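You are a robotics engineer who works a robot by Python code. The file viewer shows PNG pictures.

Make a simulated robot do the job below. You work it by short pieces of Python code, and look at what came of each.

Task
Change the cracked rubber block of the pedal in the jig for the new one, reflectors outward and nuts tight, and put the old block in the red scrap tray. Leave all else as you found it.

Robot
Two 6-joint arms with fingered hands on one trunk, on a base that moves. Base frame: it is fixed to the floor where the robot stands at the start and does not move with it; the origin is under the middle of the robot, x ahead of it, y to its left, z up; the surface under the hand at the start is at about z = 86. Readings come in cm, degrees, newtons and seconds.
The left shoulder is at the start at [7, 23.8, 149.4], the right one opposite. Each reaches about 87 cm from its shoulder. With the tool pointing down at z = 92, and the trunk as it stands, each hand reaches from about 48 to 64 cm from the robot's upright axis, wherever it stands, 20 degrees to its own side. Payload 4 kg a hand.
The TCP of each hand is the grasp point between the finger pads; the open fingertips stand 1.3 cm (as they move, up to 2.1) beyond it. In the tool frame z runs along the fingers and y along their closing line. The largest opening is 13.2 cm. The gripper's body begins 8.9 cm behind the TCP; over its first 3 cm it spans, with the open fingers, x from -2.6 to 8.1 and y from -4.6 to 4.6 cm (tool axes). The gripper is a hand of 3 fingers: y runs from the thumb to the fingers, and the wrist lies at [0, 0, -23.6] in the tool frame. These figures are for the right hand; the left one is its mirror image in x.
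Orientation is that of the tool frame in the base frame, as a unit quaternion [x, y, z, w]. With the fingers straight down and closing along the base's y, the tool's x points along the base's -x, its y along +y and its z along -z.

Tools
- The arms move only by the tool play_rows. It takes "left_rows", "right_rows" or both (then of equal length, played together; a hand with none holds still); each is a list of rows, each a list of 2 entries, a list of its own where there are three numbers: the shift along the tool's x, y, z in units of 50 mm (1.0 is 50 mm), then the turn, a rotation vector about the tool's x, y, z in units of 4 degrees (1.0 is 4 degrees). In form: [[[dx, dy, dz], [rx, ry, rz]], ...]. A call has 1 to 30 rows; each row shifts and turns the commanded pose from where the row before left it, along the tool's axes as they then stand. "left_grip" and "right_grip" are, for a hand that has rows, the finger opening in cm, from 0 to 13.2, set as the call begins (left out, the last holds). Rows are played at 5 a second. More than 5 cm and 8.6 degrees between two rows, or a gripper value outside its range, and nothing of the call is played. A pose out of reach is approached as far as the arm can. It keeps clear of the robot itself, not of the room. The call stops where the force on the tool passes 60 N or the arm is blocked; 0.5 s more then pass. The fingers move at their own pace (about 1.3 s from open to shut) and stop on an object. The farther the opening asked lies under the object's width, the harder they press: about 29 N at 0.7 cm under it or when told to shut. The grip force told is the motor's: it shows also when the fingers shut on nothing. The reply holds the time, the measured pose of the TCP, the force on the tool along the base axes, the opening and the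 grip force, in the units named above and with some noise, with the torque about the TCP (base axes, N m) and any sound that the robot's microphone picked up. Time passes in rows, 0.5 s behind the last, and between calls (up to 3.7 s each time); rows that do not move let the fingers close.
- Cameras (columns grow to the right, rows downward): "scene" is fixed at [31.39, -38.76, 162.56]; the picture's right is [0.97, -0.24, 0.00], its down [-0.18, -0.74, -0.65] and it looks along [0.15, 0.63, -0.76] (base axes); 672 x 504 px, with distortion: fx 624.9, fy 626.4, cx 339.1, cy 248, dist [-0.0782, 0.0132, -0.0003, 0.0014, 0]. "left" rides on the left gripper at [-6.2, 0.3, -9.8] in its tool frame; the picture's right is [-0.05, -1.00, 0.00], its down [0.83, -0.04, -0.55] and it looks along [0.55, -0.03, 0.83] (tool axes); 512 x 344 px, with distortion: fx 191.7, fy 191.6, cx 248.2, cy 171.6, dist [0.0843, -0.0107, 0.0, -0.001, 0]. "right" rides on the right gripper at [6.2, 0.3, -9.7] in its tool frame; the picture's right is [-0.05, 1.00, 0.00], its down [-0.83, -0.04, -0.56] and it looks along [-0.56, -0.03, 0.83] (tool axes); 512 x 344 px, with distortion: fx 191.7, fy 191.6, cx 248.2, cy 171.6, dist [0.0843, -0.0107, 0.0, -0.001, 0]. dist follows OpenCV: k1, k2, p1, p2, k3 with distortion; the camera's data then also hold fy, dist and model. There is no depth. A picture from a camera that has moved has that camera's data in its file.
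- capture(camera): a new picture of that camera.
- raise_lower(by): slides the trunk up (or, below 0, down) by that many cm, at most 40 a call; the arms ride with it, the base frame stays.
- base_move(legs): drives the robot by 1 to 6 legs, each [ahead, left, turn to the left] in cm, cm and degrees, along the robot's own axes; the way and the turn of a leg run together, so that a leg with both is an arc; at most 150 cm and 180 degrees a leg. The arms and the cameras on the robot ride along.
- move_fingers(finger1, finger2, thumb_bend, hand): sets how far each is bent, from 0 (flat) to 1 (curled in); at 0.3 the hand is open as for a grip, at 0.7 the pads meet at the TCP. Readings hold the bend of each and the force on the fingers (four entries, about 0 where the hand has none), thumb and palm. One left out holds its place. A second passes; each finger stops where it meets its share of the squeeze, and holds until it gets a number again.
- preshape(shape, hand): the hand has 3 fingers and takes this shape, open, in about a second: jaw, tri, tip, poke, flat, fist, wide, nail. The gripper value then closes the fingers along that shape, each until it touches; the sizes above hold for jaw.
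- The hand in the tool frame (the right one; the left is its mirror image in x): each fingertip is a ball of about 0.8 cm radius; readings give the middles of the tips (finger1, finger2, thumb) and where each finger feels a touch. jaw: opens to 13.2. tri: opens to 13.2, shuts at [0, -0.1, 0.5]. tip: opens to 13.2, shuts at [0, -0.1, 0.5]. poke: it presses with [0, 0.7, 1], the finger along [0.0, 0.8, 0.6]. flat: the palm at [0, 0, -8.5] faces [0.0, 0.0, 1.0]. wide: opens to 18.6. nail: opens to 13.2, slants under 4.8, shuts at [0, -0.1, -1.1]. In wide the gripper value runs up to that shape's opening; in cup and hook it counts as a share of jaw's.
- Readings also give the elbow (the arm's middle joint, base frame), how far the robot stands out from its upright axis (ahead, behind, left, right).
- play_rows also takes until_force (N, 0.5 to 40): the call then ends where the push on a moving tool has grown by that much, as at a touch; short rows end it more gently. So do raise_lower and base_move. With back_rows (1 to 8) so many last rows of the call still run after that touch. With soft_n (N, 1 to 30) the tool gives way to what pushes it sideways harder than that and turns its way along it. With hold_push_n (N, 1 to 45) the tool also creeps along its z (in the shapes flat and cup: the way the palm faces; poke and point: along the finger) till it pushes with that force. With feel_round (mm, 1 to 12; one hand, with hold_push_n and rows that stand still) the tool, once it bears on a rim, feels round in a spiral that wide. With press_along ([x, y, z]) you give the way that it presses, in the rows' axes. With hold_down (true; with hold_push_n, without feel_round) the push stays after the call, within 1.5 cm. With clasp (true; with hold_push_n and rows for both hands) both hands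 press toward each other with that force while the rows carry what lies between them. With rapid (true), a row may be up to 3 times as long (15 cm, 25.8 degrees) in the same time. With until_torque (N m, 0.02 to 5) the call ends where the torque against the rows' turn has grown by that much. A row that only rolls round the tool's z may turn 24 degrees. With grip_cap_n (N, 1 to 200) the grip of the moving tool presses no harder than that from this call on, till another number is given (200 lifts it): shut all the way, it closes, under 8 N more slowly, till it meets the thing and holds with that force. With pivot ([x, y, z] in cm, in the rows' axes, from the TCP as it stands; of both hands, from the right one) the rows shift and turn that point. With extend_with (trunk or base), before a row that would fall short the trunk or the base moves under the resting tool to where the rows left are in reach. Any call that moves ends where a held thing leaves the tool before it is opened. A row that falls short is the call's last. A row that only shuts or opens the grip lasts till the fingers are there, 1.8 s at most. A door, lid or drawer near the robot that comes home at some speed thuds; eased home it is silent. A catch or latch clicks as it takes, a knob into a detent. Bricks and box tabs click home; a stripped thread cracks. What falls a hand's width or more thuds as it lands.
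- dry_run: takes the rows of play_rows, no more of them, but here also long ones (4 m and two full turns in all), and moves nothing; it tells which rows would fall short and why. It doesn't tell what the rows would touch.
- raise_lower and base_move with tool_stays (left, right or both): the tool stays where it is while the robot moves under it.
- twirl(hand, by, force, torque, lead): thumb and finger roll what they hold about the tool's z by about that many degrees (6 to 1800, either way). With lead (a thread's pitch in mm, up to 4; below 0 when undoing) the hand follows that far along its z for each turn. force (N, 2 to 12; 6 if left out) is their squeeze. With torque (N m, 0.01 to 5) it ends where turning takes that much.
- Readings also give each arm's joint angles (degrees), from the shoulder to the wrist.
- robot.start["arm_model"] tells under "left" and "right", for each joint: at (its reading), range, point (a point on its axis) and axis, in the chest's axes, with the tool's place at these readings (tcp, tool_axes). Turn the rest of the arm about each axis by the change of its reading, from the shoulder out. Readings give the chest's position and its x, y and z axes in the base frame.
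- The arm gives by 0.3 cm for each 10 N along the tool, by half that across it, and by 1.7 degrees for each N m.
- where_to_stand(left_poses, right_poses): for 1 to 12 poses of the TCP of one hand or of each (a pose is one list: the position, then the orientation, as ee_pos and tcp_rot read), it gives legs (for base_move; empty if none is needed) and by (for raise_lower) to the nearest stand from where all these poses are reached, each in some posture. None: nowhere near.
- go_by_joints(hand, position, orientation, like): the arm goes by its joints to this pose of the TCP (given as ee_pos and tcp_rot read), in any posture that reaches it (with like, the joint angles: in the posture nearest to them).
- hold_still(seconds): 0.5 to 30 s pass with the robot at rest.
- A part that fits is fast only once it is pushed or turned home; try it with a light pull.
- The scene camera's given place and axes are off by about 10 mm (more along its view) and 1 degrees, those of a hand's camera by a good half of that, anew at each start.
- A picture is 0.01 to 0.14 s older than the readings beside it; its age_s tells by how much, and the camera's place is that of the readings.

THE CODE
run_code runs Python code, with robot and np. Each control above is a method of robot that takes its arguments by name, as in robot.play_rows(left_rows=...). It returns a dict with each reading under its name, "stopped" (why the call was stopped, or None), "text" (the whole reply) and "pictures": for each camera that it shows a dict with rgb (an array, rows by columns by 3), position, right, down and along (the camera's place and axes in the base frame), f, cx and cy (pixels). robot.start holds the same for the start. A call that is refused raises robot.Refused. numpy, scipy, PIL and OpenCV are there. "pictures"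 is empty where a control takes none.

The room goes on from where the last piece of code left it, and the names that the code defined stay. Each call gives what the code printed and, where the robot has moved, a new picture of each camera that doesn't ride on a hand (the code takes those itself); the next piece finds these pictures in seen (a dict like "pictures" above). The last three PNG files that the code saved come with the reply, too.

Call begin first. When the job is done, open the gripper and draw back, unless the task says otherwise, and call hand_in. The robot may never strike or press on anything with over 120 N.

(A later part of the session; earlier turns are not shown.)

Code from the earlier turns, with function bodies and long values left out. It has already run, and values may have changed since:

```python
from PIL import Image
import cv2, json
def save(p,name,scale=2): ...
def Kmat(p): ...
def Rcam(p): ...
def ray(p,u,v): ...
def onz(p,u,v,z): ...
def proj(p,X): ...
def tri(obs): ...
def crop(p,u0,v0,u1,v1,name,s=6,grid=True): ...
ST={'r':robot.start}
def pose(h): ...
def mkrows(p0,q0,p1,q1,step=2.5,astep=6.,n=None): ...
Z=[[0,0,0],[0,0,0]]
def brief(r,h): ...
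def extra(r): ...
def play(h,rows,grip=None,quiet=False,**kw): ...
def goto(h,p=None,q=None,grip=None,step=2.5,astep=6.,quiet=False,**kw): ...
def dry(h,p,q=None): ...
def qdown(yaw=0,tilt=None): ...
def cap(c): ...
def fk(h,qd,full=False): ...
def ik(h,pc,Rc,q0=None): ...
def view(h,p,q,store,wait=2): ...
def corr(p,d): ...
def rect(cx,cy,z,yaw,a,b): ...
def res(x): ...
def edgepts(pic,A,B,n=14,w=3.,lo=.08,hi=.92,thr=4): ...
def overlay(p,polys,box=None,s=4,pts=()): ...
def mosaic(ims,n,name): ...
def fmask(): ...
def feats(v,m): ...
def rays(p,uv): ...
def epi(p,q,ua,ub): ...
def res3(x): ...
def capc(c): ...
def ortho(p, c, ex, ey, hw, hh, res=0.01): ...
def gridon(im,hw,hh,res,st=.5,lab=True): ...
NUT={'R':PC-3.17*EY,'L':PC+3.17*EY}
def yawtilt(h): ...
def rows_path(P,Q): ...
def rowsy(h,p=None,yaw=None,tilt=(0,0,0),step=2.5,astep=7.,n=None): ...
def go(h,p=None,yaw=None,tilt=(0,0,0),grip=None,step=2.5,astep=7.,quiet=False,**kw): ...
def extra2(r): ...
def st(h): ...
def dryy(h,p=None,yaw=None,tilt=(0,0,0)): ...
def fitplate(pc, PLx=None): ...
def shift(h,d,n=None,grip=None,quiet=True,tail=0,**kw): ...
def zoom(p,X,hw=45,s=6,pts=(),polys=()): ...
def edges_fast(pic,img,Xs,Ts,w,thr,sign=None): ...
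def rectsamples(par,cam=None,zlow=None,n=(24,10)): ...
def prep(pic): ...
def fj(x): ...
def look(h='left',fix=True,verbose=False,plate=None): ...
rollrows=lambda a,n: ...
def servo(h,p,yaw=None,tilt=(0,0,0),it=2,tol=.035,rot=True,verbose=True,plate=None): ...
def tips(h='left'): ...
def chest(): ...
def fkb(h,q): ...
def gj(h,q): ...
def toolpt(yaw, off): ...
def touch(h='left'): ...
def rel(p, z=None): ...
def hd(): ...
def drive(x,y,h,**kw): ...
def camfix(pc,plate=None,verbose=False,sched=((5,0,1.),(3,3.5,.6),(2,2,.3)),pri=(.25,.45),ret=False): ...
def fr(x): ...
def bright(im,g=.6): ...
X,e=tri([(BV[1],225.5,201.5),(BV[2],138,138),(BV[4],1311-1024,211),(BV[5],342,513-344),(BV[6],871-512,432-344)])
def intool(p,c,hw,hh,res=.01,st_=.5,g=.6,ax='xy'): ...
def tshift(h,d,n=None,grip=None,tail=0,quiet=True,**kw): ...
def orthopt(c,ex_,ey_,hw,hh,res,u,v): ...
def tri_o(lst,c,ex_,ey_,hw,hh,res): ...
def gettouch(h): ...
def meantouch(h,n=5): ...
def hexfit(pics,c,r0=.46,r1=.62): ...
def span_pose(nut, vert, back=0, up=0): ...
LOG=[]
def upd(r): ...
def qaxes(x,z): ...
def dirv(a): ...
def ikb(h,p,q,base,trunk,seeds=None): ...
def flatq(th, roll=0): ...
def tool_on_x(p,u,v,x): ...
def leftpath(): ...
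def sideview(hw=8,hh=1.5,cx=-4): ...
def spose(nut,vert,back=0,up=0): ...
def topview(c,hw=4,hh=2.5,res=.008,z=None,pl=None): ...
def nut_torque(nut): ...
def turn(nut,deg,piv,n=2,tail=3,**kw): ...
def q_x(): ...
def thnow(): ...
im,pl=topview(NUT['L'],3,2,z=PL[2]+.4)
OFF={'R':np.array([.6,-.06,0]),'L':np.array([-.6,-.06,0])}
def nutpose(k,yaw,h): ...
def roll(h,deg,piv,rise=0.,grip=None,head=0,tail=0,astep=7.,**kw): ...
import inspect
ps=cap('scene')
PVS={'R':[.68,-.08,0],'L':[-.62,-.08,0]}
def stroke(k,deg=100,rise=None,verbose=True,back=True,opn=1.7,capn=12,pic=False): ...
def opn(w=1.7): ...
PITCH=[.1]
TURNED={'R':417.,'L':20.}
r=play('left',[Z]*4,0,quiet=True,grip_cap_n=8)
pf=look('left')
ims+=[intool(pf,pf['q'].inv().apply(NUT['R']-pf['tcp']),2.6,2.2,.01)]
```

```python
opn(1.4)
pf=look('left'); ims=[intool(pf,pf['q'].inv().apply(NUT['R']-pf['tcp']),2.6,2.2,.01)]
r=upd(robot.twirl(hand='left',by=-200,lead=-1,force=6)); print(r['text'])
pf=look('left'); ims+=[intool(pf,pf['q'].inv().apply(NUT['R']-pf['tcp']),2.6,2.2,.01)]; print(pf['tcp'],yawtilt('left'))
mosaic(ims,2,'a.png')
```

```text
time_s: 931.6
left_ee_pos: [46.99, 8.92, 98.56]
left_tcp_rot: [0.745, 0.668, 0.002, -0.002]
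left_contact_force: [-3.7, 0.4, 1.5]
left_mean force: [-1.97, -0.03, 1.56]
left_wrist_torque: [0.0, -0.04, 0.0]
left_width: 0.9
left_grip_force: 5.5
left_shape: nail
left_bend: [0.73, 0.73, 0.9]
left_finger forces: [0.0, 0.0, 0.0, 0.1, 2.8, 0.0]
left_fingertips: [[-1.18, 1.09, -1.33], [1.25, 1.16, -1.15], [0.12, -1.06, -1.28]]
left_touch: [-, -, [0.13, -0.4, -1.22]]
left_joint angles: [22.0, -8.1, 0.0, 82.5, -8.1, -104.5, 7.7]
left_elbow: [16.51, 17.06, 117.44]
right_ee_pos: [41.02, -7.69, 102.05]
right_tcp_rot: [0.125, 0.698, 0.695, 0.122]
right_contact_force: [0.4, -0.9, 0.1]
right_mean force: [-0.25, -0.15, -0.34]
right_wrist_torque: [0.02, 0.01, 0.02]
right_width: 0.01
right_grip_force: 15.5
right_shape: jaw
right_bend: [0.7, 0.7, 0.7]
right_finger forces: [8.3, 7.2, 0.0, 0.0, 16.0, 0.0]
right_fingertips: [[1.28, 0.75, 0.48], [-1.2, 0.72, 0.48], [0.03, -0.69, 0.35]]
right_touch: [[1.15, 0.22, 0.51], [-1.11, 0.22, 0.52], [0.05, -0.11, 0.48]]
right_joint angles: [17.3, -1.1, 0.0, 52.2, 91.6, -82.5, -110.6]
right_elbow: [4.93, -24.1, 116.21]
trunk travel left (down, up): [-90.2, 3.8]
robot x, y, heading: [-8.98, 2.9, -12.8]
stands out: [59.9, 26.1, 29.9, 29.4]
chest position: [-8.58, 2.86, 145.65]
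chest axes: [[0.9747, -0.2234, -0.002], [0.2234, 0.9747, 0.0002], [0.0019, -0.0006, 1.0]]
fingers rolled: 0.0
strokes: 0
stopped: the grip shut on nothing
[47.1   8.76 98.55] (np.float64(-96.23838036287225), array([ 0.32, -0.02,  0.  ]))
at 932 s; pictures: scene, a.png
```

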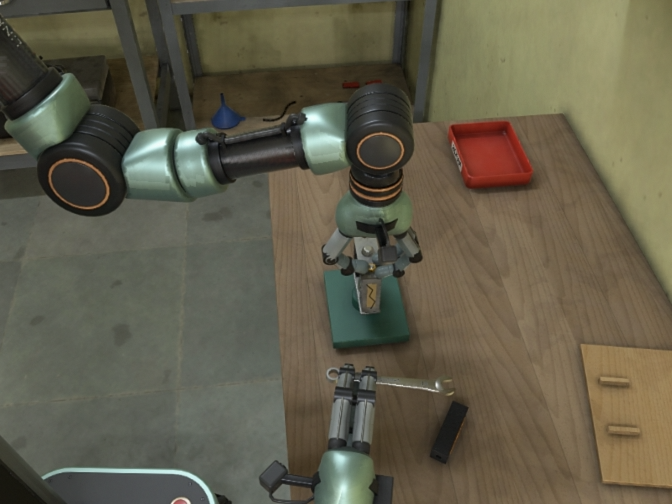

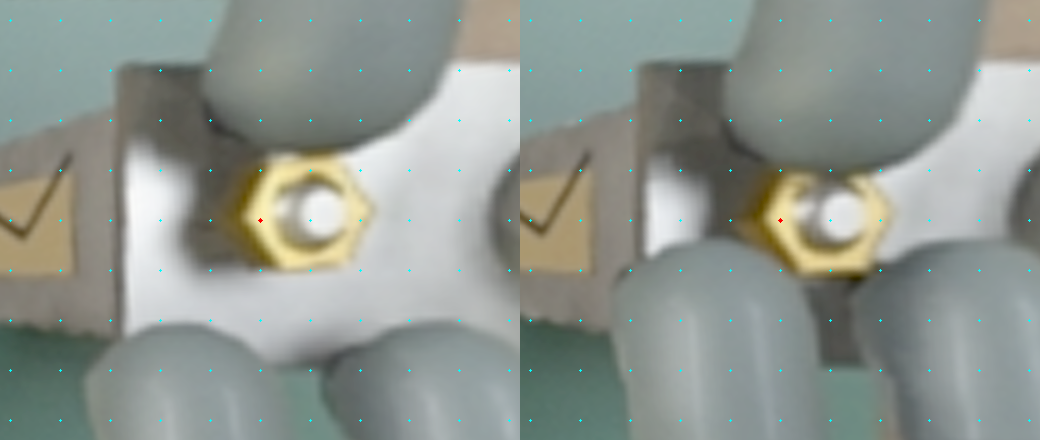

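```python
opn(1.7); shift('left',[0,0,.3])
OFF['R']=np.array([.62,-.06,0]); PVS['R']=[.62,-.06,0]
YR={'R':(-160,-60),'L':(-135,-35)}
def mf(h='left'): return np.array(ST['r'].get(h+'_mean force',ST['r'][h+'_contact_force']))
def nutim(p,k,hw=1.8,hh=1.5,res=.01): return intool(p,p['q'].inv().apply(NUT[k]-p['tcp']),hw,hh,res)
def cycle(k,h=-.08,pull=.3,capn=10,verbose=True):
    y0,y1=YR[k]; pv=PVS[k]
    yn=yawtilt('left')[0]
    roll('left',((y0-yn+180)%360-180),pv,grip=1.7,tail=1,astep=8.)
    pf=servo('left',nutpose(k,y0,h),y0,verbose=False,it=1,tol=.06)
    r=play('left',[Z]*4,0,quiet=True,grip_cap_n=capn)
    r=roll('left',y1-y0,pv,tail=3,astep=8.); TURNED[k]+=y1-y0
    F1=mf(); s='%d w %.2f ff %s touch %s F %s'%(TURNED[k],r['left_width'],np.array(r['left_finger forces'])[[0,1,4]],r.get('left_touch'),F1)
    if pull:
        r=shift('left',[0,0,pull],tail=4); F2=mf(); s+=' | pull F %s w %.2f'%(F2,r['left_width'])
    else: F2=None
    if verbose: print(s,r['stopped'] or '')
    return pf,F1,F2
pf=servo('left',nutpose('R',-96,.1),-96)
ims=[]
for i in range(4):
    pf,F1,F2=cycle('R'); ims.append(nutim(pf,'R'))
    p2=look('left'); ims.append(nutim(p2,'R'))
    shift('left',[0,0,-.25]); opn()
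    p2=look('left'); ims.append(nutim(p2,'R'))
mosaic(ims,3,'a.png')
```

```text
!! 935.2 stopped in row 1 (left hand): the held thing left the tool; the commanded pose is now the measured one
servo err [ 0.02 -0.02  0.01] [-0.15 -0.05  0.09]
1217 w 0.10 ff [0.1 8.  9.1] touch [None, [0.88, 0.32, -0.85], [0.29, -0.37, -0.87]] F [-0.55 -0.07  4.64] | pull F [-0.05 -1.21 -0.5 ] w 0.04 
1317 w 0.00 ff [ 0.   7.4 10.9] touch [None, [0.87, 0.39, -0.88], [0.29, -0.44, -0.88]] F [-1.32 -0.89  3.35] | pull F [-0.51 -1.48 -0.83] w 0.00 
1417 w 0.12 ff [0.  6.7 6.5] touch [None, [0.88, 0.33, -0.97], [0.29, -0.44, -1.15]] F [0.17 0.13 1.95] | pull F [ 0.29  0.26 -0.17] w 0.09 
1517 w 0.00 ff [0.1 9.6 9.7] touch [None, [0.87, 0.51, -1.04], [0.32, -0.49, -1.06]] F [ 0.32 -0.15  2.81] | pull F [ 0.16 -0.01  0.28] w 0.00
at 980 s; pictures: scene, a.png
```

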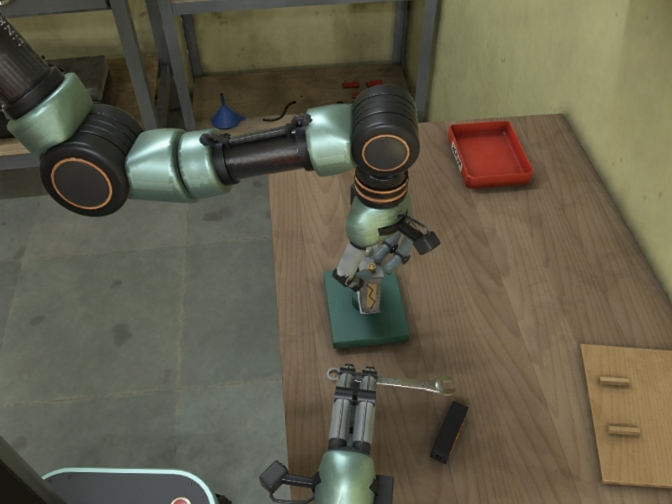

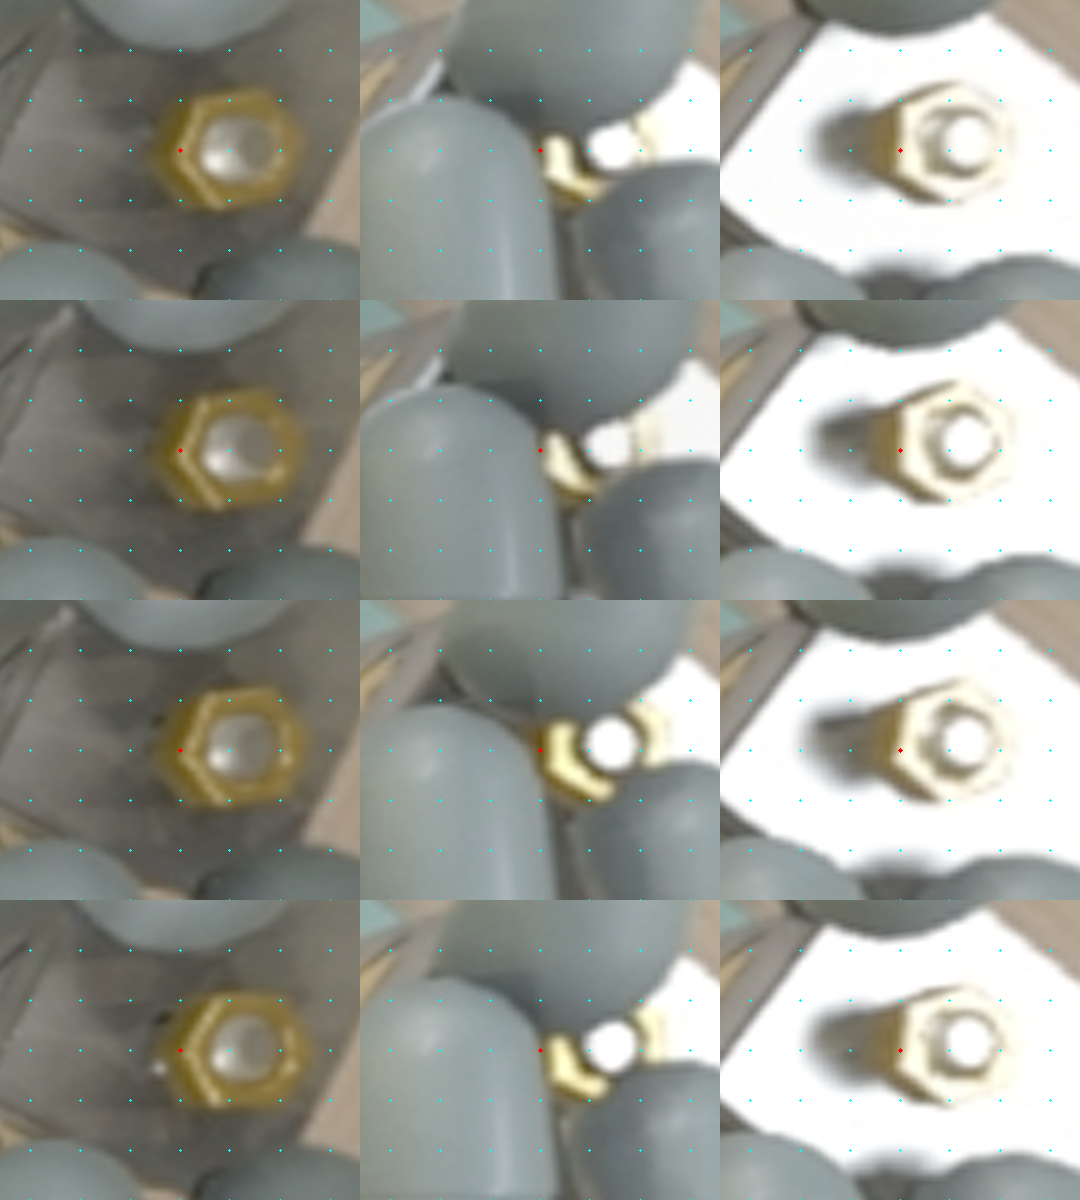

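```python
LOG.append('935 s: "held thing left" message was only the thumb leaving nut R on its stud')
roll('left',-20,PVS['R'],grip=1.7,tail=1)
OFF['R']=np.array([.6,-.03,0])
pf=servo('left',nutpose('R',-80,-.15),-80); ims=[nutim(pf,'R')]
r=play('left',[Z]*5,0,quiet=True,grip_cap_n=6); tips(); print(r.get('left_touch'))
for i in range(3):
    r=shift('left',[0,0,.3],tail=3); tips(); print(r.get('left_touch'))
    p2=look('left'); ims.append(intool(p2,[.6,0,-.5],1.8,1.5,.01)); print(p2['tcp'])
    if mf()[2]<-1.5: break
mosaic(ims,2,'a.png')
```

```text
servo err [ 0.02 -0.01 -0.04] [-0.19  0.16 -0.29]
   tips [[-1.15, 0.65, -1.18], [1.14, 0.9, -1.23], [0.03, -1.28, -1.22]] ff [0.1, 4.3, 0.1, 0.0, 3.9, 0.1] w 0.38 g 5.7 F [-0.21, -0.35, 2.34] T [0.03, -0.02, 0.0]
[None, [0.89, 0.5, -0.79], [0.39, -0.6, -1.22]]
   tips [[-1.2, 0.5, -1.29], [1.29, 0.9, -1.07], [0.08, -1.13, -1.34]] ff [0.0, 2.9, 0.1, 0.0, 3.6, 0.0] w 0.33 g 5.8 F [-0.38, -0.08, -0.1] T [-0.03, -0.01, -0.01]
[None, [0.75, 0.43, -1.07], [0.38, -0.48, -1.2]]
[47.37  8.33 98.79]
   tips [[-1.2, 0.5, -1.29], [1.29, 0.9, -1.07], [0.08, -1.13, -1.34]] ff [0.1, 3.3, 0.1, 0.0, 3.3, 0.0] w 0.28 g 5.9 F [-0.35, 0.19, -0.01] T [0.0, -0.02, -0.01]
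[None, [0.79, 0.4, -1.18], [0.46, -0.5, -1.21]]
[47.41  8.31 99.09]
   tips [[-1.2, 0.5, -1.29], [1.29, 0.9, -1.07], [0.08, -1.13, -1.34]] ff [0.1, 4.0, 0.0, 0.1, 4.0, 0.0] w 0.28 g 6.4 F [0.02, -0.03, 0.06] T [0.05, -0.02, 0.02]
[None, [0.81, 0.36, -1.1], [0.4, -0.43, -1.15]]
[47.44  8.33 99.39]
at 986 s; pictures: scene, a.png
```

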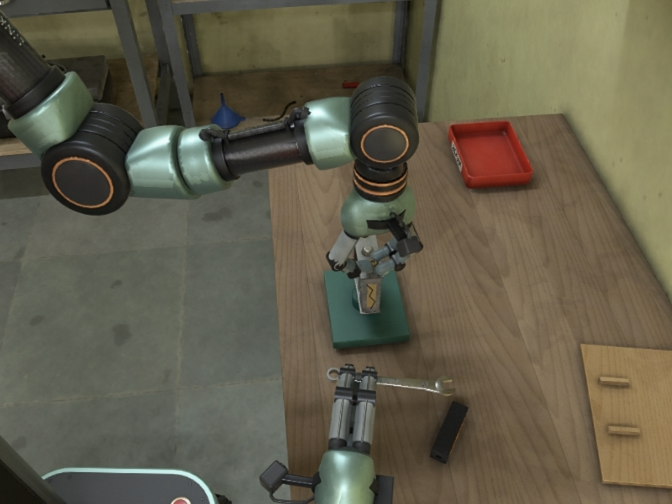

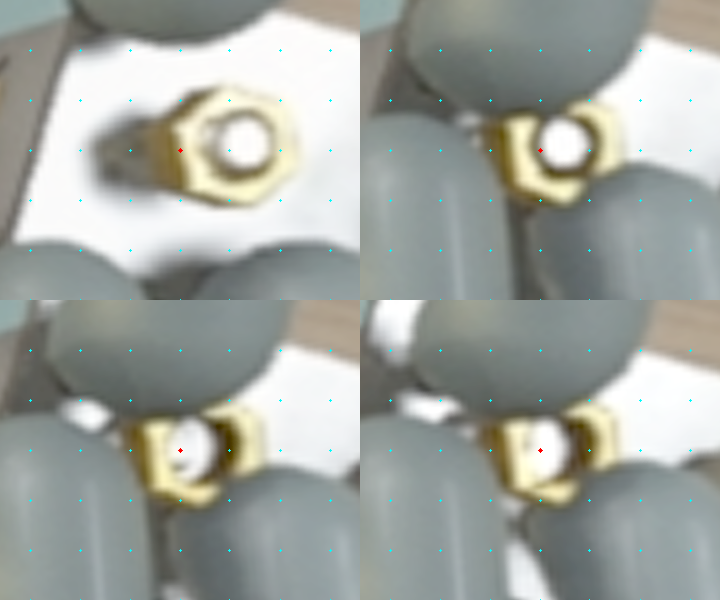

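```python
for P in [(49,25,86.0),(52,24,86.0),(47,27,86.0)]:
    print(P); dryy('left',P,-80)
```

```text
(49, 25, 86.0)
every row is in reach
(52, 24, 86.0)
every row is in reach
(47, 27, 86.0)
every row is in reach
at 986 s; pictures: scene
```

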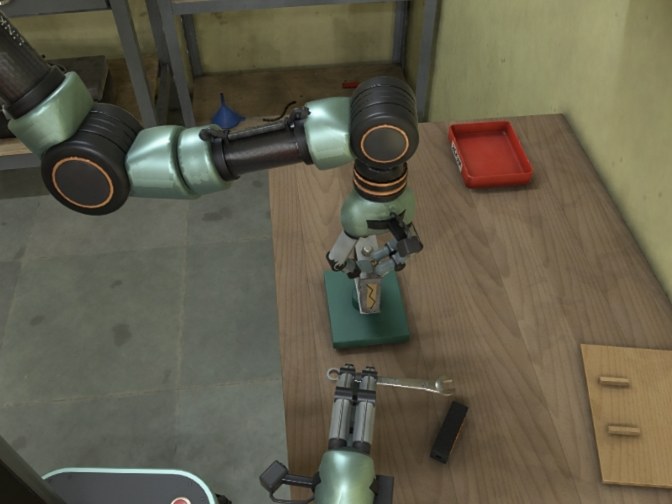

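```python
shift('left',[0,0,1.6],n=2)
go('left',[52,14,101],-80,quiet=True,step=2); go('left',[51,28.5,100.5],-80,quiet=True,step=2.5); tips()
go('left',[51,28.5,86.6],-80,quiet=True,step=2); tips()
p2=look('left',fix=False); ims=[intool(p2,[.6,0,-.5],1.8,1.5,.01)]
r=shift('left',[0,0,-1.4],n=10,until_force=2,tail=0); print(r['stopped']); play('left',[Z]*2,quiet=True); tips(); print(pose('left')[0])
p2=look('left',fix=False); ims+=[intool(p2,[.6,0,-.5],1.8,1.5,.01)]
mosaic(ims,2,'a.png')
```

```text
!! 990.8 heard: thud
   !! 990.8 stopped in row 6 (left hand): the held thing left the tool; the commanded pose is now the measured one
left t 990.8 pos [51.02, 28.64, 100.53] rot [0.642, 0.767, 0.003, -0.002] F [0.0, -0.4, 0.1] T [0.0, -0.01, 0.02] w 0.0 g 6.2 stopped stopped in row 6 (left hand): the held thing left the tool; the commanded pose is now the measured one
   >> left joints allow a turn about the tool's z of: [190.0, -150.0]
   >> heard: thud
   >> stopped in row 6 (left hand): the held thing left the tool; the commanded pose is now the measured one
   tips [[-1.15, 0.41, -1.25], [1.2, 0.38, -1.35], [-0.02, -0.69, -1.37]] ff [0.0, 0.0, 0.1, 0.1, 0.0, 0.1] w 0.0 g 6.2 F [0.0, -0.4, 0.1] T [0.0, -0.01, 0.02]
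   !! 991.5 stopped in row 1 (left hand): the held thing left the tool; the commanded pose is now the measured one
left t 991.5 pos [50.97, 28.52, 100.58] rot [0.642, 0.767, 0.003, -0.002] F [0.3, -0.3, 0.1] T [-0.01, 0.01, -0.02] w 0.0 g 6.3 stopped stopped in row 1 (left hand): the held thing left the tool; the commanded pose is now the measured one
   >> left joints allow a turn about the tool's z of: [190.0, -150.0]
   >> stopped in row 1 (left hand): the held thing left the tool; the commanded pose is now the measured one
   tips [[-1.23, 0.27, -1.16], [1.18, 0.26, -1.21], [0.03, -0.67, -1.29]] ff [0.0, 0.0, 0.0, 0.1, 0.1, 0.0] w 0.0 g 6.3 F [0.3, -0.3, 0.1] T [-0.01, 0.01, -0.02]
None
   tips [[-1.23, 0.27, -1.16], [1.18, 0.26, -1.21], [0.03, -0.67, -1.29]] ff [0.1, 0.0, 0.0, 0.0, 0.1, 0.0] w 0.0 g 6.5 F [-0.34, -0.46, -0.18] T [0.0, -0.02, -0.02]
[50.99 28.52 99.15]
at 994 s; pictures: scene, a.png
```

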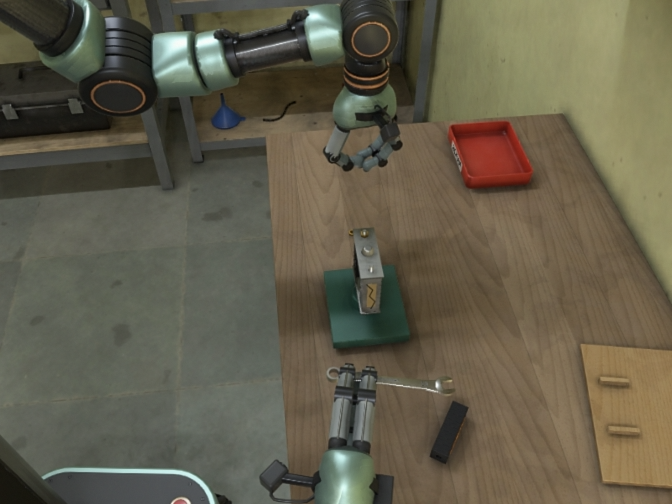

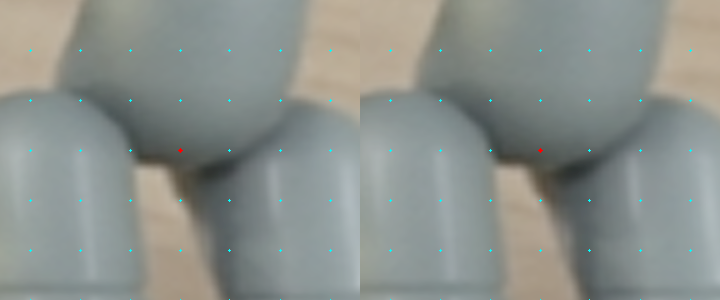

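```python
LOG.append('MISHAP 4: nut R slipped from left pinch and fell ~14 cm on the bench')
ps=cap('scene'); X=onz(ps,(352,232),86.2); print(X)
opn(2.2)
pl=look('left',fix=False); save(pl,'a.png',2)
Image.fromarray(zoom(ps,X,40,8)).save('b.png')
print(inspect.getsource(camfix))
```

```text
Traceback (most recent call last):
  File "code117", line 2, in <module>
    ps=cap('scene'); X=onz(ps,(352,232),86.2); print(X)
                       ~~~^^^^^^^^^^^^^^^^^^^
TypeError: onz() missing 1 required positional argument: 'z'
at 994 s; pictures: none, as the robot has not moved
```

```python
X=onz(ps,352,232,86.2); print(X)
opn(2.2)
pl=look('left',fix=False); save(pl,'a.png',2)
z=zoom(ps,X,40,8); (z if isinstance(z,Image.Image) else Image.fromarray(z)).save('b.png')
```

```text
[49.62 27.44 86.2 ]
at 996 s; pictures: scene, a.png, b.png
```

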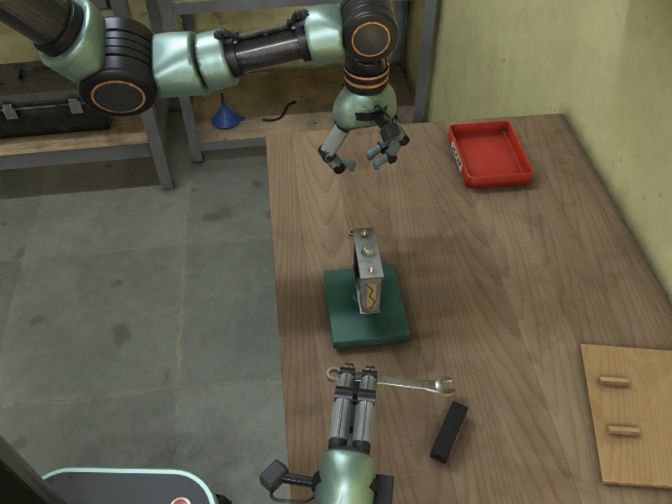

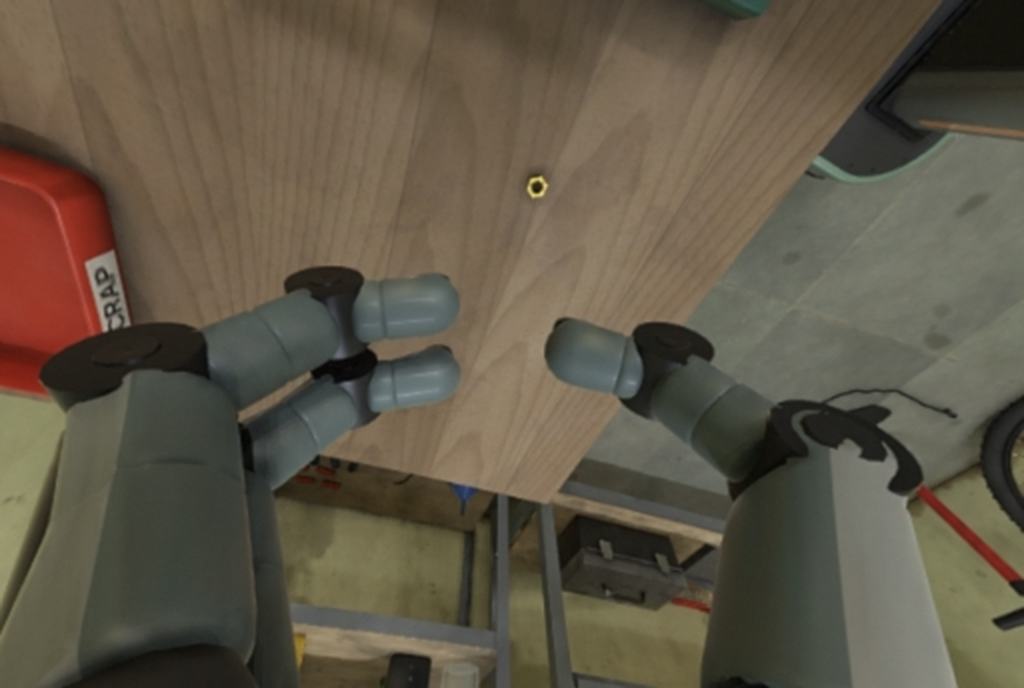

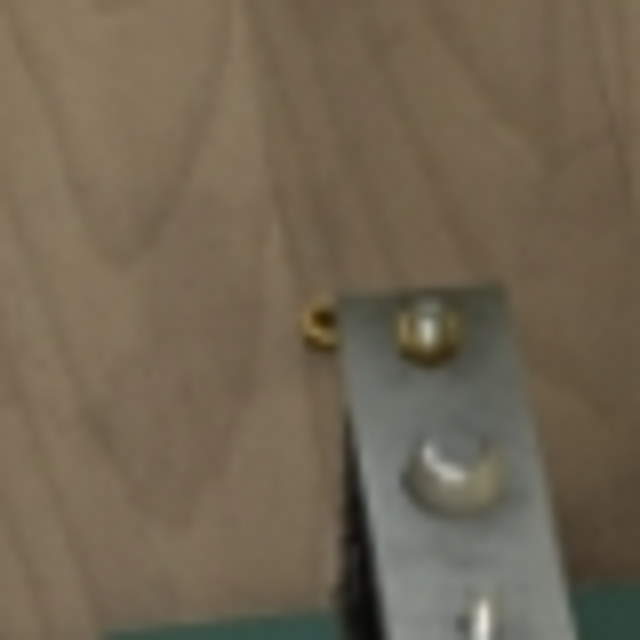

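```python
def findnut(p,g,z=86.35,hw=2.,show=False):
    res=.02; c=np.array([g[0],g[1],z]); im=ortho(p,c,[1,0,0],[0,1,0],hw,hw,res).astype(float)
    yel=(im[...,1]-im[...,2])/(im.sum(2)/3+15); yel=np.clip(yel-np.median(yel)-.08,0,.3)
    a=np.arange(-.7,.7+res/2,res); X,Y=np.meshgrid(a,a); R_=np.hypot(X,Y); K=((R_<.55)&(R_>.25)).astype(np.float32); 
    s=cv2.filter2D(yel.astype(np.float32),-1,K/K.sum()); i,j=np.unravel_index(s.argmax(),s.shape)
    return c+[(j+.5)*res-hw,hw-(i+.5)*res,0],s.max()
pl=look('left',fix=False); N1,sc=findnut(pl,[49.6,27.4],hw=3); print(N1,sc)
go('left',[N1[0],N1[1],88.0],-80,grip=2.0)
pl=look('left',fix=False); N1,sc=findnut(pl,N1); print(N1,sc,pl['tcp'],pl['q'].inv().apply(N1-pl['tcp']))
a,_=topview(N1,1.5,1.5,.005,pl=pl); Image.fromarray(a).save('a.png'); save(pl,'b.png',2)
```

```text
[49.41 26.83 86.35] 0.17269678
left t 997.4 pos [49.27, 26.82, 87.98] yaw -79.8 tilt [0.1 0.2] F [0.7, 1.3, -0.1] T [-0.03, 0.04, -0.01] w 2.05 g 0.0 
[49.46 26.74 86.35] 0.17184418 [49.4  26.55 88.04] [0.18 0.1  1.69]
at 997 s; pictures: scene, a.png, b.png
```

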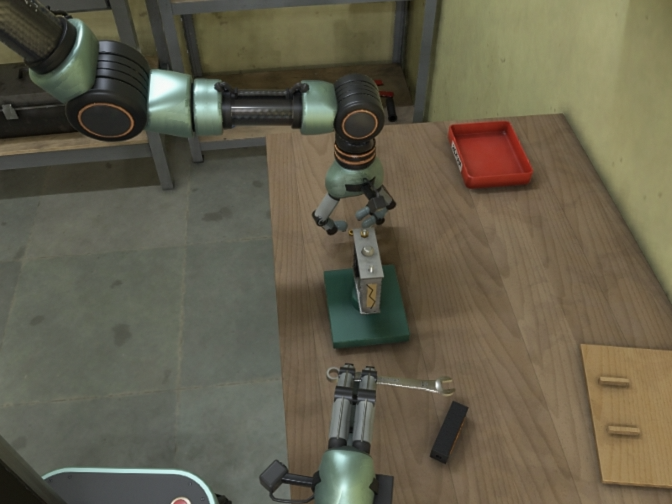

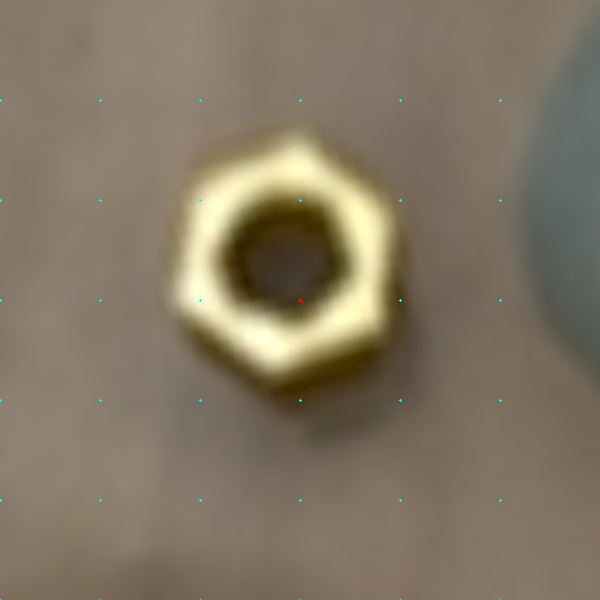

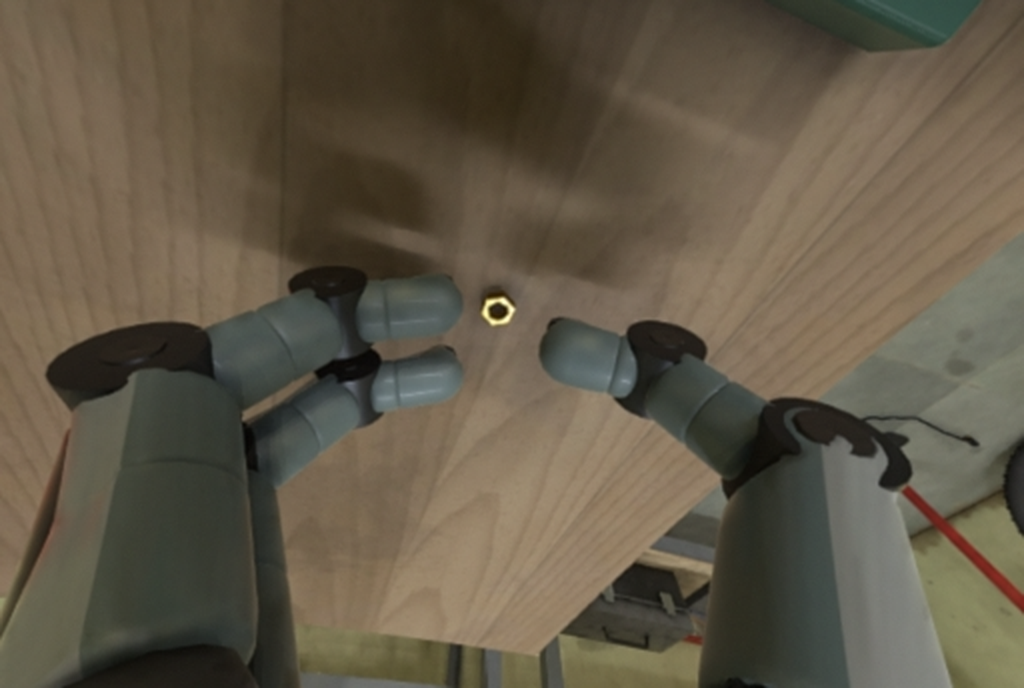

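```python
def findnut(p,g,z=86.4,hw=2.):
    res=.02; c=np.array([g[0],g[1],z]); im=ortho(p,c,[1,0,0],[0,1,0],hw,hw,res).astype(float)
    b=(im[...,0]+im[...,1])/2-.4*im[...,2]; b=(b-np.median(b))/(np.median(b)+10)
    a=np.arange(-.8,.8+res/2,res); X,Y=np.meshgrid(a,a); R_=np.hypot(X,Y); K1=((R_<.52)&(R_>.34))*1.; K2=(R_<.25)*1.; K3=((R_>.62)&(R_<.8))*1.
    K=K1/K1.sum()-.5*K2/K2.sum()-.5*K3/K3.sum()
    s=cv2.filter2D(b.astype(np.float32),-1,K.astype(np.float32)); i,j=np.unravel_index(s.argmax(),s.shape)
    return c+[(j+.5)*res-hw,hw-(i+.5)*res,0],s.max()
def overnut(g,off,dz=1.2,it=2):
    for i in range(it):
        pl=look('left',fix=False); N,sc=findnut(pl,g); t=pl['q'].inv().apply(N-pl['tcp']); g=N
        e=t-np.array([off[0],off[1],dz]); 
        if np.linalg.norm(e[:2])<.04 and abs(e[2])<.15: break
        tshift('left',e,tail=1)
    print('nut',N,'score %.2f'%sc,'in tool',t); return N
def hv(c=[0,0,-.5],hw=1.8,hh=1.5): return intool(look('left',fix=False),c,hw,hh,.01)
def tch(): r=ST['r']; print('   t %.0f w %.2f'%(r['time_s'],r['left_width']),'ff',np.array(r['left_finger forces'])[[0,1,4]],'touch',r.get('left_touch'),'F',mf(),'z',r['left_ee_pos'][2],r['stopped'] or '')
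N1=overnut(N1,(0,-.05),dz=.4,it=3)
r=play('left',[Z]*6,2.0,quiet=True,hold_push_n=3); tch(); ims=[hv()]
r=play('left',[Z]*8,0,quiet=True,hold_push_n=3,grip_cap_n=5); tch(); tips(); ims+=[hv()]
r=tshift('left',[0,0,-1.2],n=2,tail=2); tch(); tips(); ims+=[hv()]
r=upd(robot.hold_still(seconds=5)); tch(); ims+=[hv()]
mosaic(ims,2,'a.png')
```

```text
nut [49.43 26.99 86.4 ] score 1.56 in tool [-0.04 -0.04  0.31]
   t 1001 w 2.05 ff [0.  0.  0.1] touch None F [ 0.06 -0.07 -0.09] z 86.04 
   t 1003 w 0.01 ff [2. 0. 0.] touch [[-0.58, 0.35, -0.83], None, None] F [-0.27 -0.28  1.93] z 85.91 
   tips [[-1.19, 0.25, -1.19], [1.21, 0.14, -1.13], [0.03, -0.79, -1.33]] ff [2.0, 0.0, 0.0, 0.1, 0.0, 0.0] w 0.01 g 4.8 F [-0.27, -0.28, 1.93] T [0.03, 0.01, -0.01]
   t 1004 w 0.01 ff [0. 0. 0.] touch None F [-0.47  0.13  0.13] z 86.75 
   tips [[-1.19, 0.25, -1.19], [1.16, 0.17, -1.19], [0.03, -0.79, -1.33]] ff [0.0, 0.0, 0.0, 0.1, 0.0, 0.0] w 0.01 g 5.0 F [-0.47, 0.13, 0.13] T [-0.02, 0.0, -0.01]
   t 1009 w 0.01 ff [0. 0. 0.] touch None F [0.03 0.01 0.09] z 86.74
at 1009 s; pictures: scene, a.png
```

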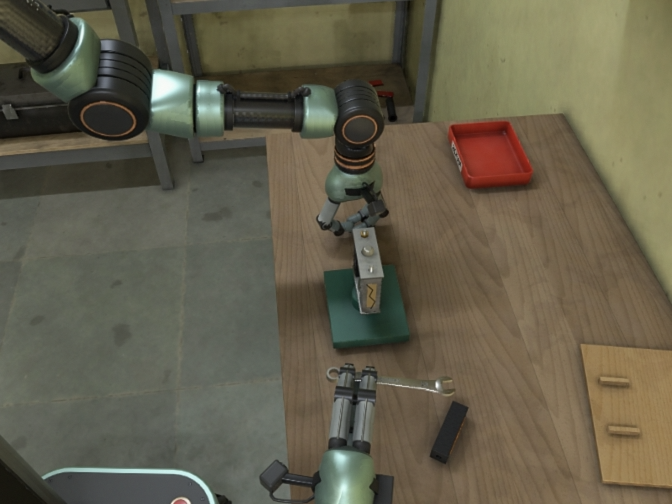

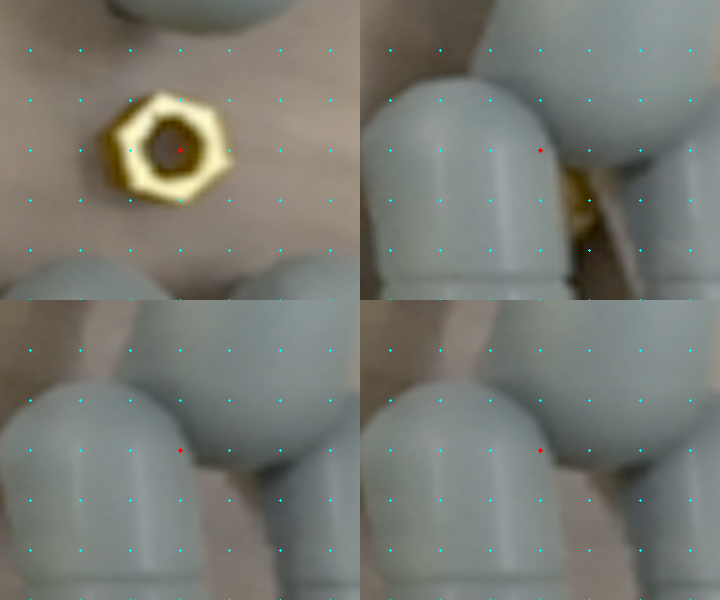

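```python
opn(2.0); play('left',[Z]*2,quiet=True)
N1=overnut(N1,(0,-.05),dz=.1,it=3)
r=tshift('left',[0,0,1.0],n=10,until_force=2.5); tch()
r=play('left',[Z]*8,2.0,quiet=True,hold_push_n=3); tch(); tips(); ims=[hv()]
r=play('left',[Z]*8,0,quiet=True,hold_push_n=3,grip_cap_n=5); tch(); tips(); ims+=[hv()]
r=tshift('left',[0,0,-1.2],n=2,tail=2); tch(); tips(); ims+=[hv()]
r=upd(robot.hold_still(seconds=5)); tch(); ims+=[hv()]
mosaic(ims,2,'a.png')
```

```text
nut [49.98 27.06 86.4 ] score 1.66 in tool [ 0.02 -0.05  0.21]
   t 1015 w 1.97 ff [0.1 0.1 0.6] touch [None, None, [0.1, -1.88, -0.27]] F [ 0.3 -0.8  0.9] z 85.75 stopped in row 10 (left hand): the force on the tool changed by as much as was asked; the commanded pose now lies on the row's line, as far along as the tool got
   t 1017 w 2.03 ff [1.6 1.  0.4] touch [[-1.02, 1.54, -0.25], [1.22, 1.68, -0.33], [0.04, -1.98, -0.27]] F [0.55 0.21 2.26] z 85.71 
   tips [[-1.24, 1.67, -1.15], [1.19, 1.78, -1.12], [0.05, -1.91, -1.18]] ff [1.6, 1.0, 0.0, 0.0, 0.4, 0.0] w 2.03 g 0.1 F [0.55, 0.21, 2.26] T [0.02, -0.03, -0.02]
   t 1019 w 0.00 ff [2.3 2.3 2.4] touch [[-0.57, 0.33, -0.9], [0.45, 0.33, -0.8], [-0.11, -0.25, -0.84]] F [0.23 0.   2.93] z 85.68 
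   tips [[-1.21, 0.47, -1.27], [1.16, 0.51, -1.25], [0.01, -0.87, -1.3]] ff [2.3, 2.3, 0.1, 0.1, 2.4, 0.1] w 0.0 g 5.0 F [0.23, 0.0, 2.93] T [0.0, 0.02, 0.02]
   t 1020 w 0.00 ff [0. 0. 0.] touch None F [-0.08 -0.02 -0.01] z 86.75 
   tips [[-1.16, 0.45, -1.23], [1.2, 0.45, -1.12], [-0.02, -0.75, -1.3]] ff [0.0, 0.0, 0.1, 0.0, 0.0, 0.1] w 0.0 g 4.7 F [-0.08, -0.02, -0.01] T [-0.01, -0.01, 0.03]
   t 1025 w 0.00 ff [0.  0.1 0.1] touch None F [0.06 0.04 0.04] z 86.74
at 1025 s; pictures: scene, a.png
```

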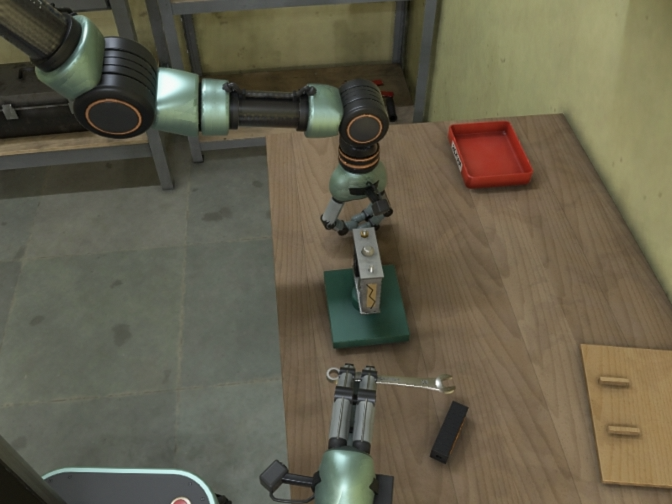

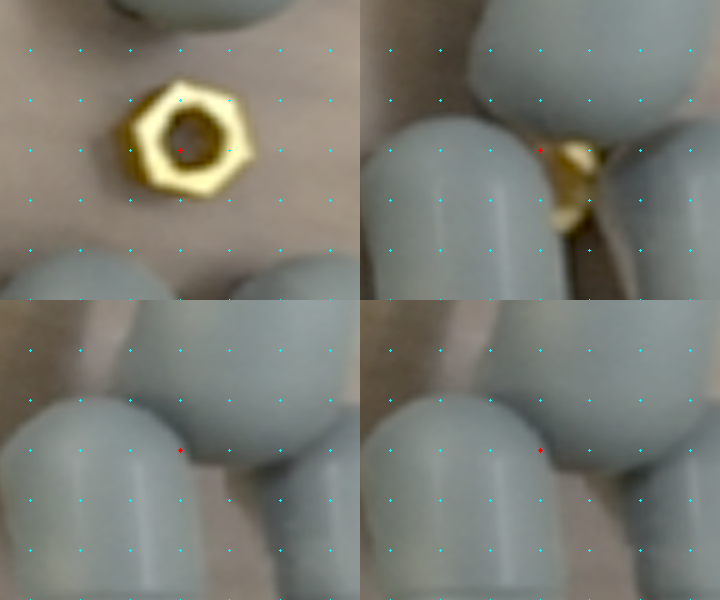

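```python
def hexang(p,N):
    im=ortho(p,N,[1,0,0],[0,1,0],.8,.8,.01).astype(float); b=(im[...,0]+im[...,1])/2
    a=(np.arange(160)+.5)*.01-.8; X,Y=np.meshgrid(a,-a); Rr=np.hypot(X,Y); m=(Rr>.46)&(Rr<.62)
    return np.degrees(np.angle((b*m*np.exp(6j*np.arctan2(Y,X))).sum()))/6
def picknut(N,off=(.6,-.05),rel=None,capn=5,w=1.8,up=0.,hold=5):
    opn(w); play('left',[Z]*2,quiet=True)
    N=overnut(N,off,dz=.5,it=2)
    pl=look('left',fix=False); N,_=findnut(pl,N); v=hexang(pl,N); xa=pl['q'].apply([1,0,0]); xa=np.degrees(np.arctan2(xa[1],xa[0]))
    cur=(v-xa+30)%60-30; print('vertex rel. to tool x (CCW from above)',cur)
    if rel is not None:
        d=(cur-rel+30)%60-30; roll('left',d,[off[0],off[1],0],tail=1)
    N=overnut(N,off,dz=.05,it=3)
    r=tshift('left',[0,0,1.0],n=10,until_force=2.5)
    r=play('left',[Z]*6,w,quiet=True,hold_push_n=3); tch(); ims=[hv([off[0],0,-.6])]
    if up: tshift('left',[0,0,-up],tail=1); r=play('left',[Z]*8,0,quiet=True,grip_cap_n=capn)
    else: r=play('left',[Z]*8,0,quiet=True,hold_push_n=3,grip_cap_n=capn)
    tch(); tips(); ims+=[hv([off[0],0,-.6])]
    r=tshift('left',[0,0,-1.2],n=2,tail=2); tch(); ims+=[hv([off[0],0,-.6])]
    r=upd(robot.hold_still(seconds=hold)); tch(); tips(); ims+=[hv([off[0],0,-.6])]
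    return N,ims
N1,ims=picknut(N1,rel=-10)
mosaic(ims,2,'a.png')
```

```text
nut [50.42 26.94 86.4 ] score 1.64 in tool [ 0.6  -0.09  0.44]
vertex rel. to tool x (CCW from above) -9.254610807369232
nut [50.38 26.78 86.4 ] score 1.70 in tool [ 0.54 -0.04 -0.04]
   t 1034 w 1.85 ff [1.2 1.3 0.3] touch [[-1.16, 1.64, -0.31], [1.16, 1.66, -0.4], None] F [-0.32  0.55  2.44] z 85.65 
   t 1036 w 0.03 ff [0.  0.1 0. ] touch None F [ 0.45 -0.05  2.77] z 85.6 
   tips [[-1.23, 0.31, -1.19], [1.12, 0.3, -1.21], [-0.01, -0.64, -1.29]] ff [0.0, 0.1, 0.0, 0.1, 0.0, 0.1] w 0.03 g 4.6 F [0.45, -0.05, 2.77] T [0.02, 0.01, 0.0]
   t 1037 w 0.03 ff [0. 0. 0.] touch None F [ 0.08 -0.19  0.26] z 86.74 
   t 1042 w 0.03 ff [0.  0.  0.1] touch None F [-0.11  0.06 -0.02] z 86.79 
   tips [[-1.19, 0.28, -1.05], [1.19, 0.32, -1.19], [-0.01, -0.64, -1.29]] ff [0.0, 0.0, 0.1, 0.0, 0.1, 0.0] w 0.03 g 5.0 F [-0.11, 0.06, -0.02] T [-0.01, -0.02, -0.01]
at 1042 s; pictures: scene, a.png
```

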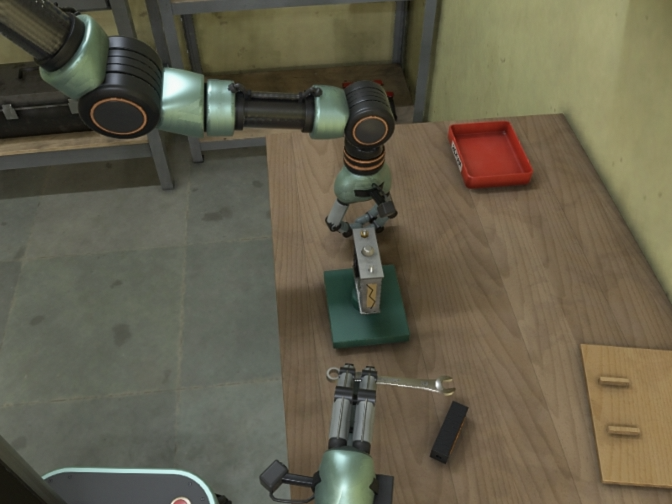

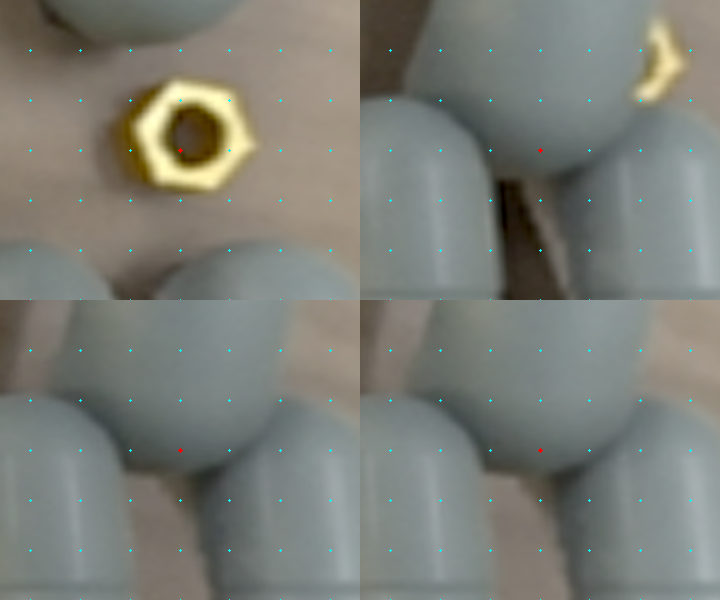

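```python
N1,ims=picknut(N1,rel=26,off=(.55,.03))
mosaic(ims,2,'a.png')
```

```text
nut [49.56 27.38 86.4 ] score 1.56 in tool [0.54 0.06 0.51]
vertex rel. to tool x (CCW from above) -8.066462980988831
nut [49.49 27.43 86.4 ] score 1.45 in tool [0.53 0.01 0.03]
   t 1052 w 1.79 ff [0.  1.5 1.9] touch [None, [1.09, 1.53, -0.28], [-0.09, -1.8, -0.3]] F [-0.32  0.44  2.5 ] z 85.69 
   t 1054 w 0.25 ff [0.  5.6 4.6] touch [None, [0.77, 0.61, -0.26], [0.55, -0.63, -0.38]] F [0.3  0.08 3.14] z 85.71 
   tips [[-1.23, 0.63, -1.23], [1.24, 1.0, -0.97], [0.03, -1.22, -1.21]] ff [0.0, 5.6, 0.1, 0.1, 4.6, 0.0] w 0.25 g 4.8 F [0.3, 0.08, 3.14] T [0.07, 0.0, -0.01]
   t 1055 w 0.25 ff [0.  3.4 3.2] touch [None, [0.68, 0.42, -0.51], [0.46, -0.65, -0.43]] F [-0.07 -0.01  0.22] z 86.85 
   t 1060 w 0.25 ff [0.1 3.3 3.2] touch [None, [0.74, 0.35, -0.39], [0.47, -0.56, -0.4]] F [ 0.02 -0.07 -0.06] z 86.86 
   tips [[-1.23, 0.63, -1.23], [1.24, 1.0, -0.97], [0.03, -1.22, -1.21]] ff [0.1, 3.3, 0.0, 0.0, 3.2, 0.0] w 0.25 g 4.7 F [0.02, -0.07, -0.06] T [-0.01, 0.0, 0.0]
at 1060 s; pictures: scene, a.png
```

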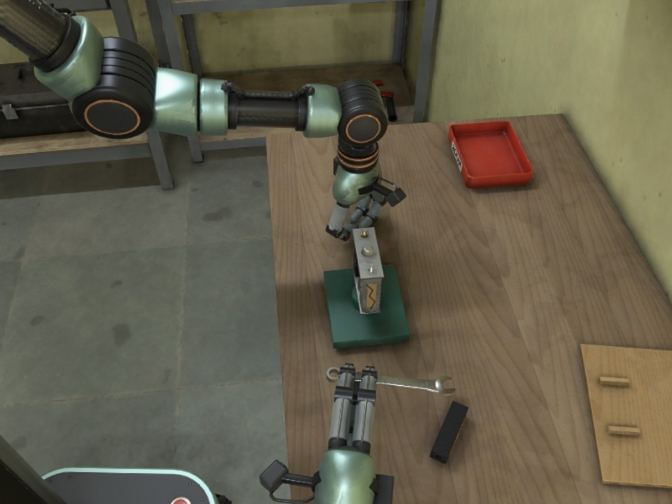

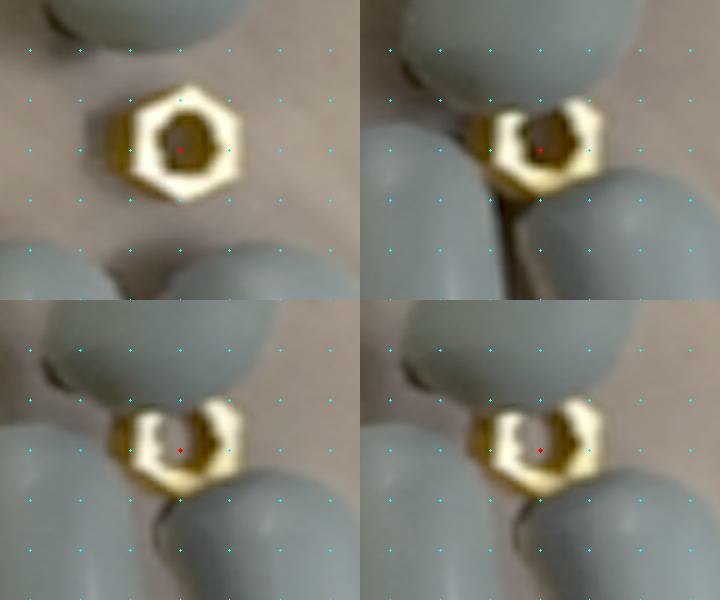

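```python
ims=[]
for i in range(3):
    shift('left',[3,2,0],n=2); shift('left',[-3,-2,0],n=2); shift('left',[0,0,2],n=1); shift('left',[0,0,-2],n=2)
    roll('left',-30,[.6,0,0]); roll('left',30,[.6,0,0]); tch()
    r=upd(robot.hold_still(seconds=5)); tch(); ims+=[hv([.55,0,-.6])]
mosaic(ims,3,'a.png')
```

```text
t 1066 w 0.13 ff [0.1 4.1 3.9] touch [None, [0.69, 0.37, -0.33], [0.52, -0.6, -0.36]] F [-0.6 -0.7 -0.4] z 86.74 
   t 1071 w 0.15 ff [0.  4.1 4. ] touch [None, [0.71, 0.34, -0.27], [0.43, -0.64, -0.28]] F [ 0.06  0.11 -0.15] z 86.76 
   t 1078 w 0.15 ff [0. 4. 4.] touch [None, [0.75, 0.39, -0.36], [0.41, -0.59, -0.39]] F [-0.2  0.9 -0.8] z 86.9 
   t 1082 w 0.15 ff [0. 4. 4.] touch [None, [0.71, 0.38, -0.33], [0.43, -0.63, -0.26]] F [0.2  0.05 0.11] z 86.86 
   t 1089 w 0.14 ff [0.  4.1 4. ] touch [None, [0.68, 0.37, -0.38], [0.46, -0.63, -0.24]] F [ 0.9  0.1 -0.1] z 86.71 
   t 1094 w 0.14 ff [0. 4. 4.] touch [None, [0.73, 0.43, -0.33], [0.48, -0.59, -0.27]] F [0.05 0.02 0.04] z 86.7
at 1094 s; pictures: scene, a.png
```

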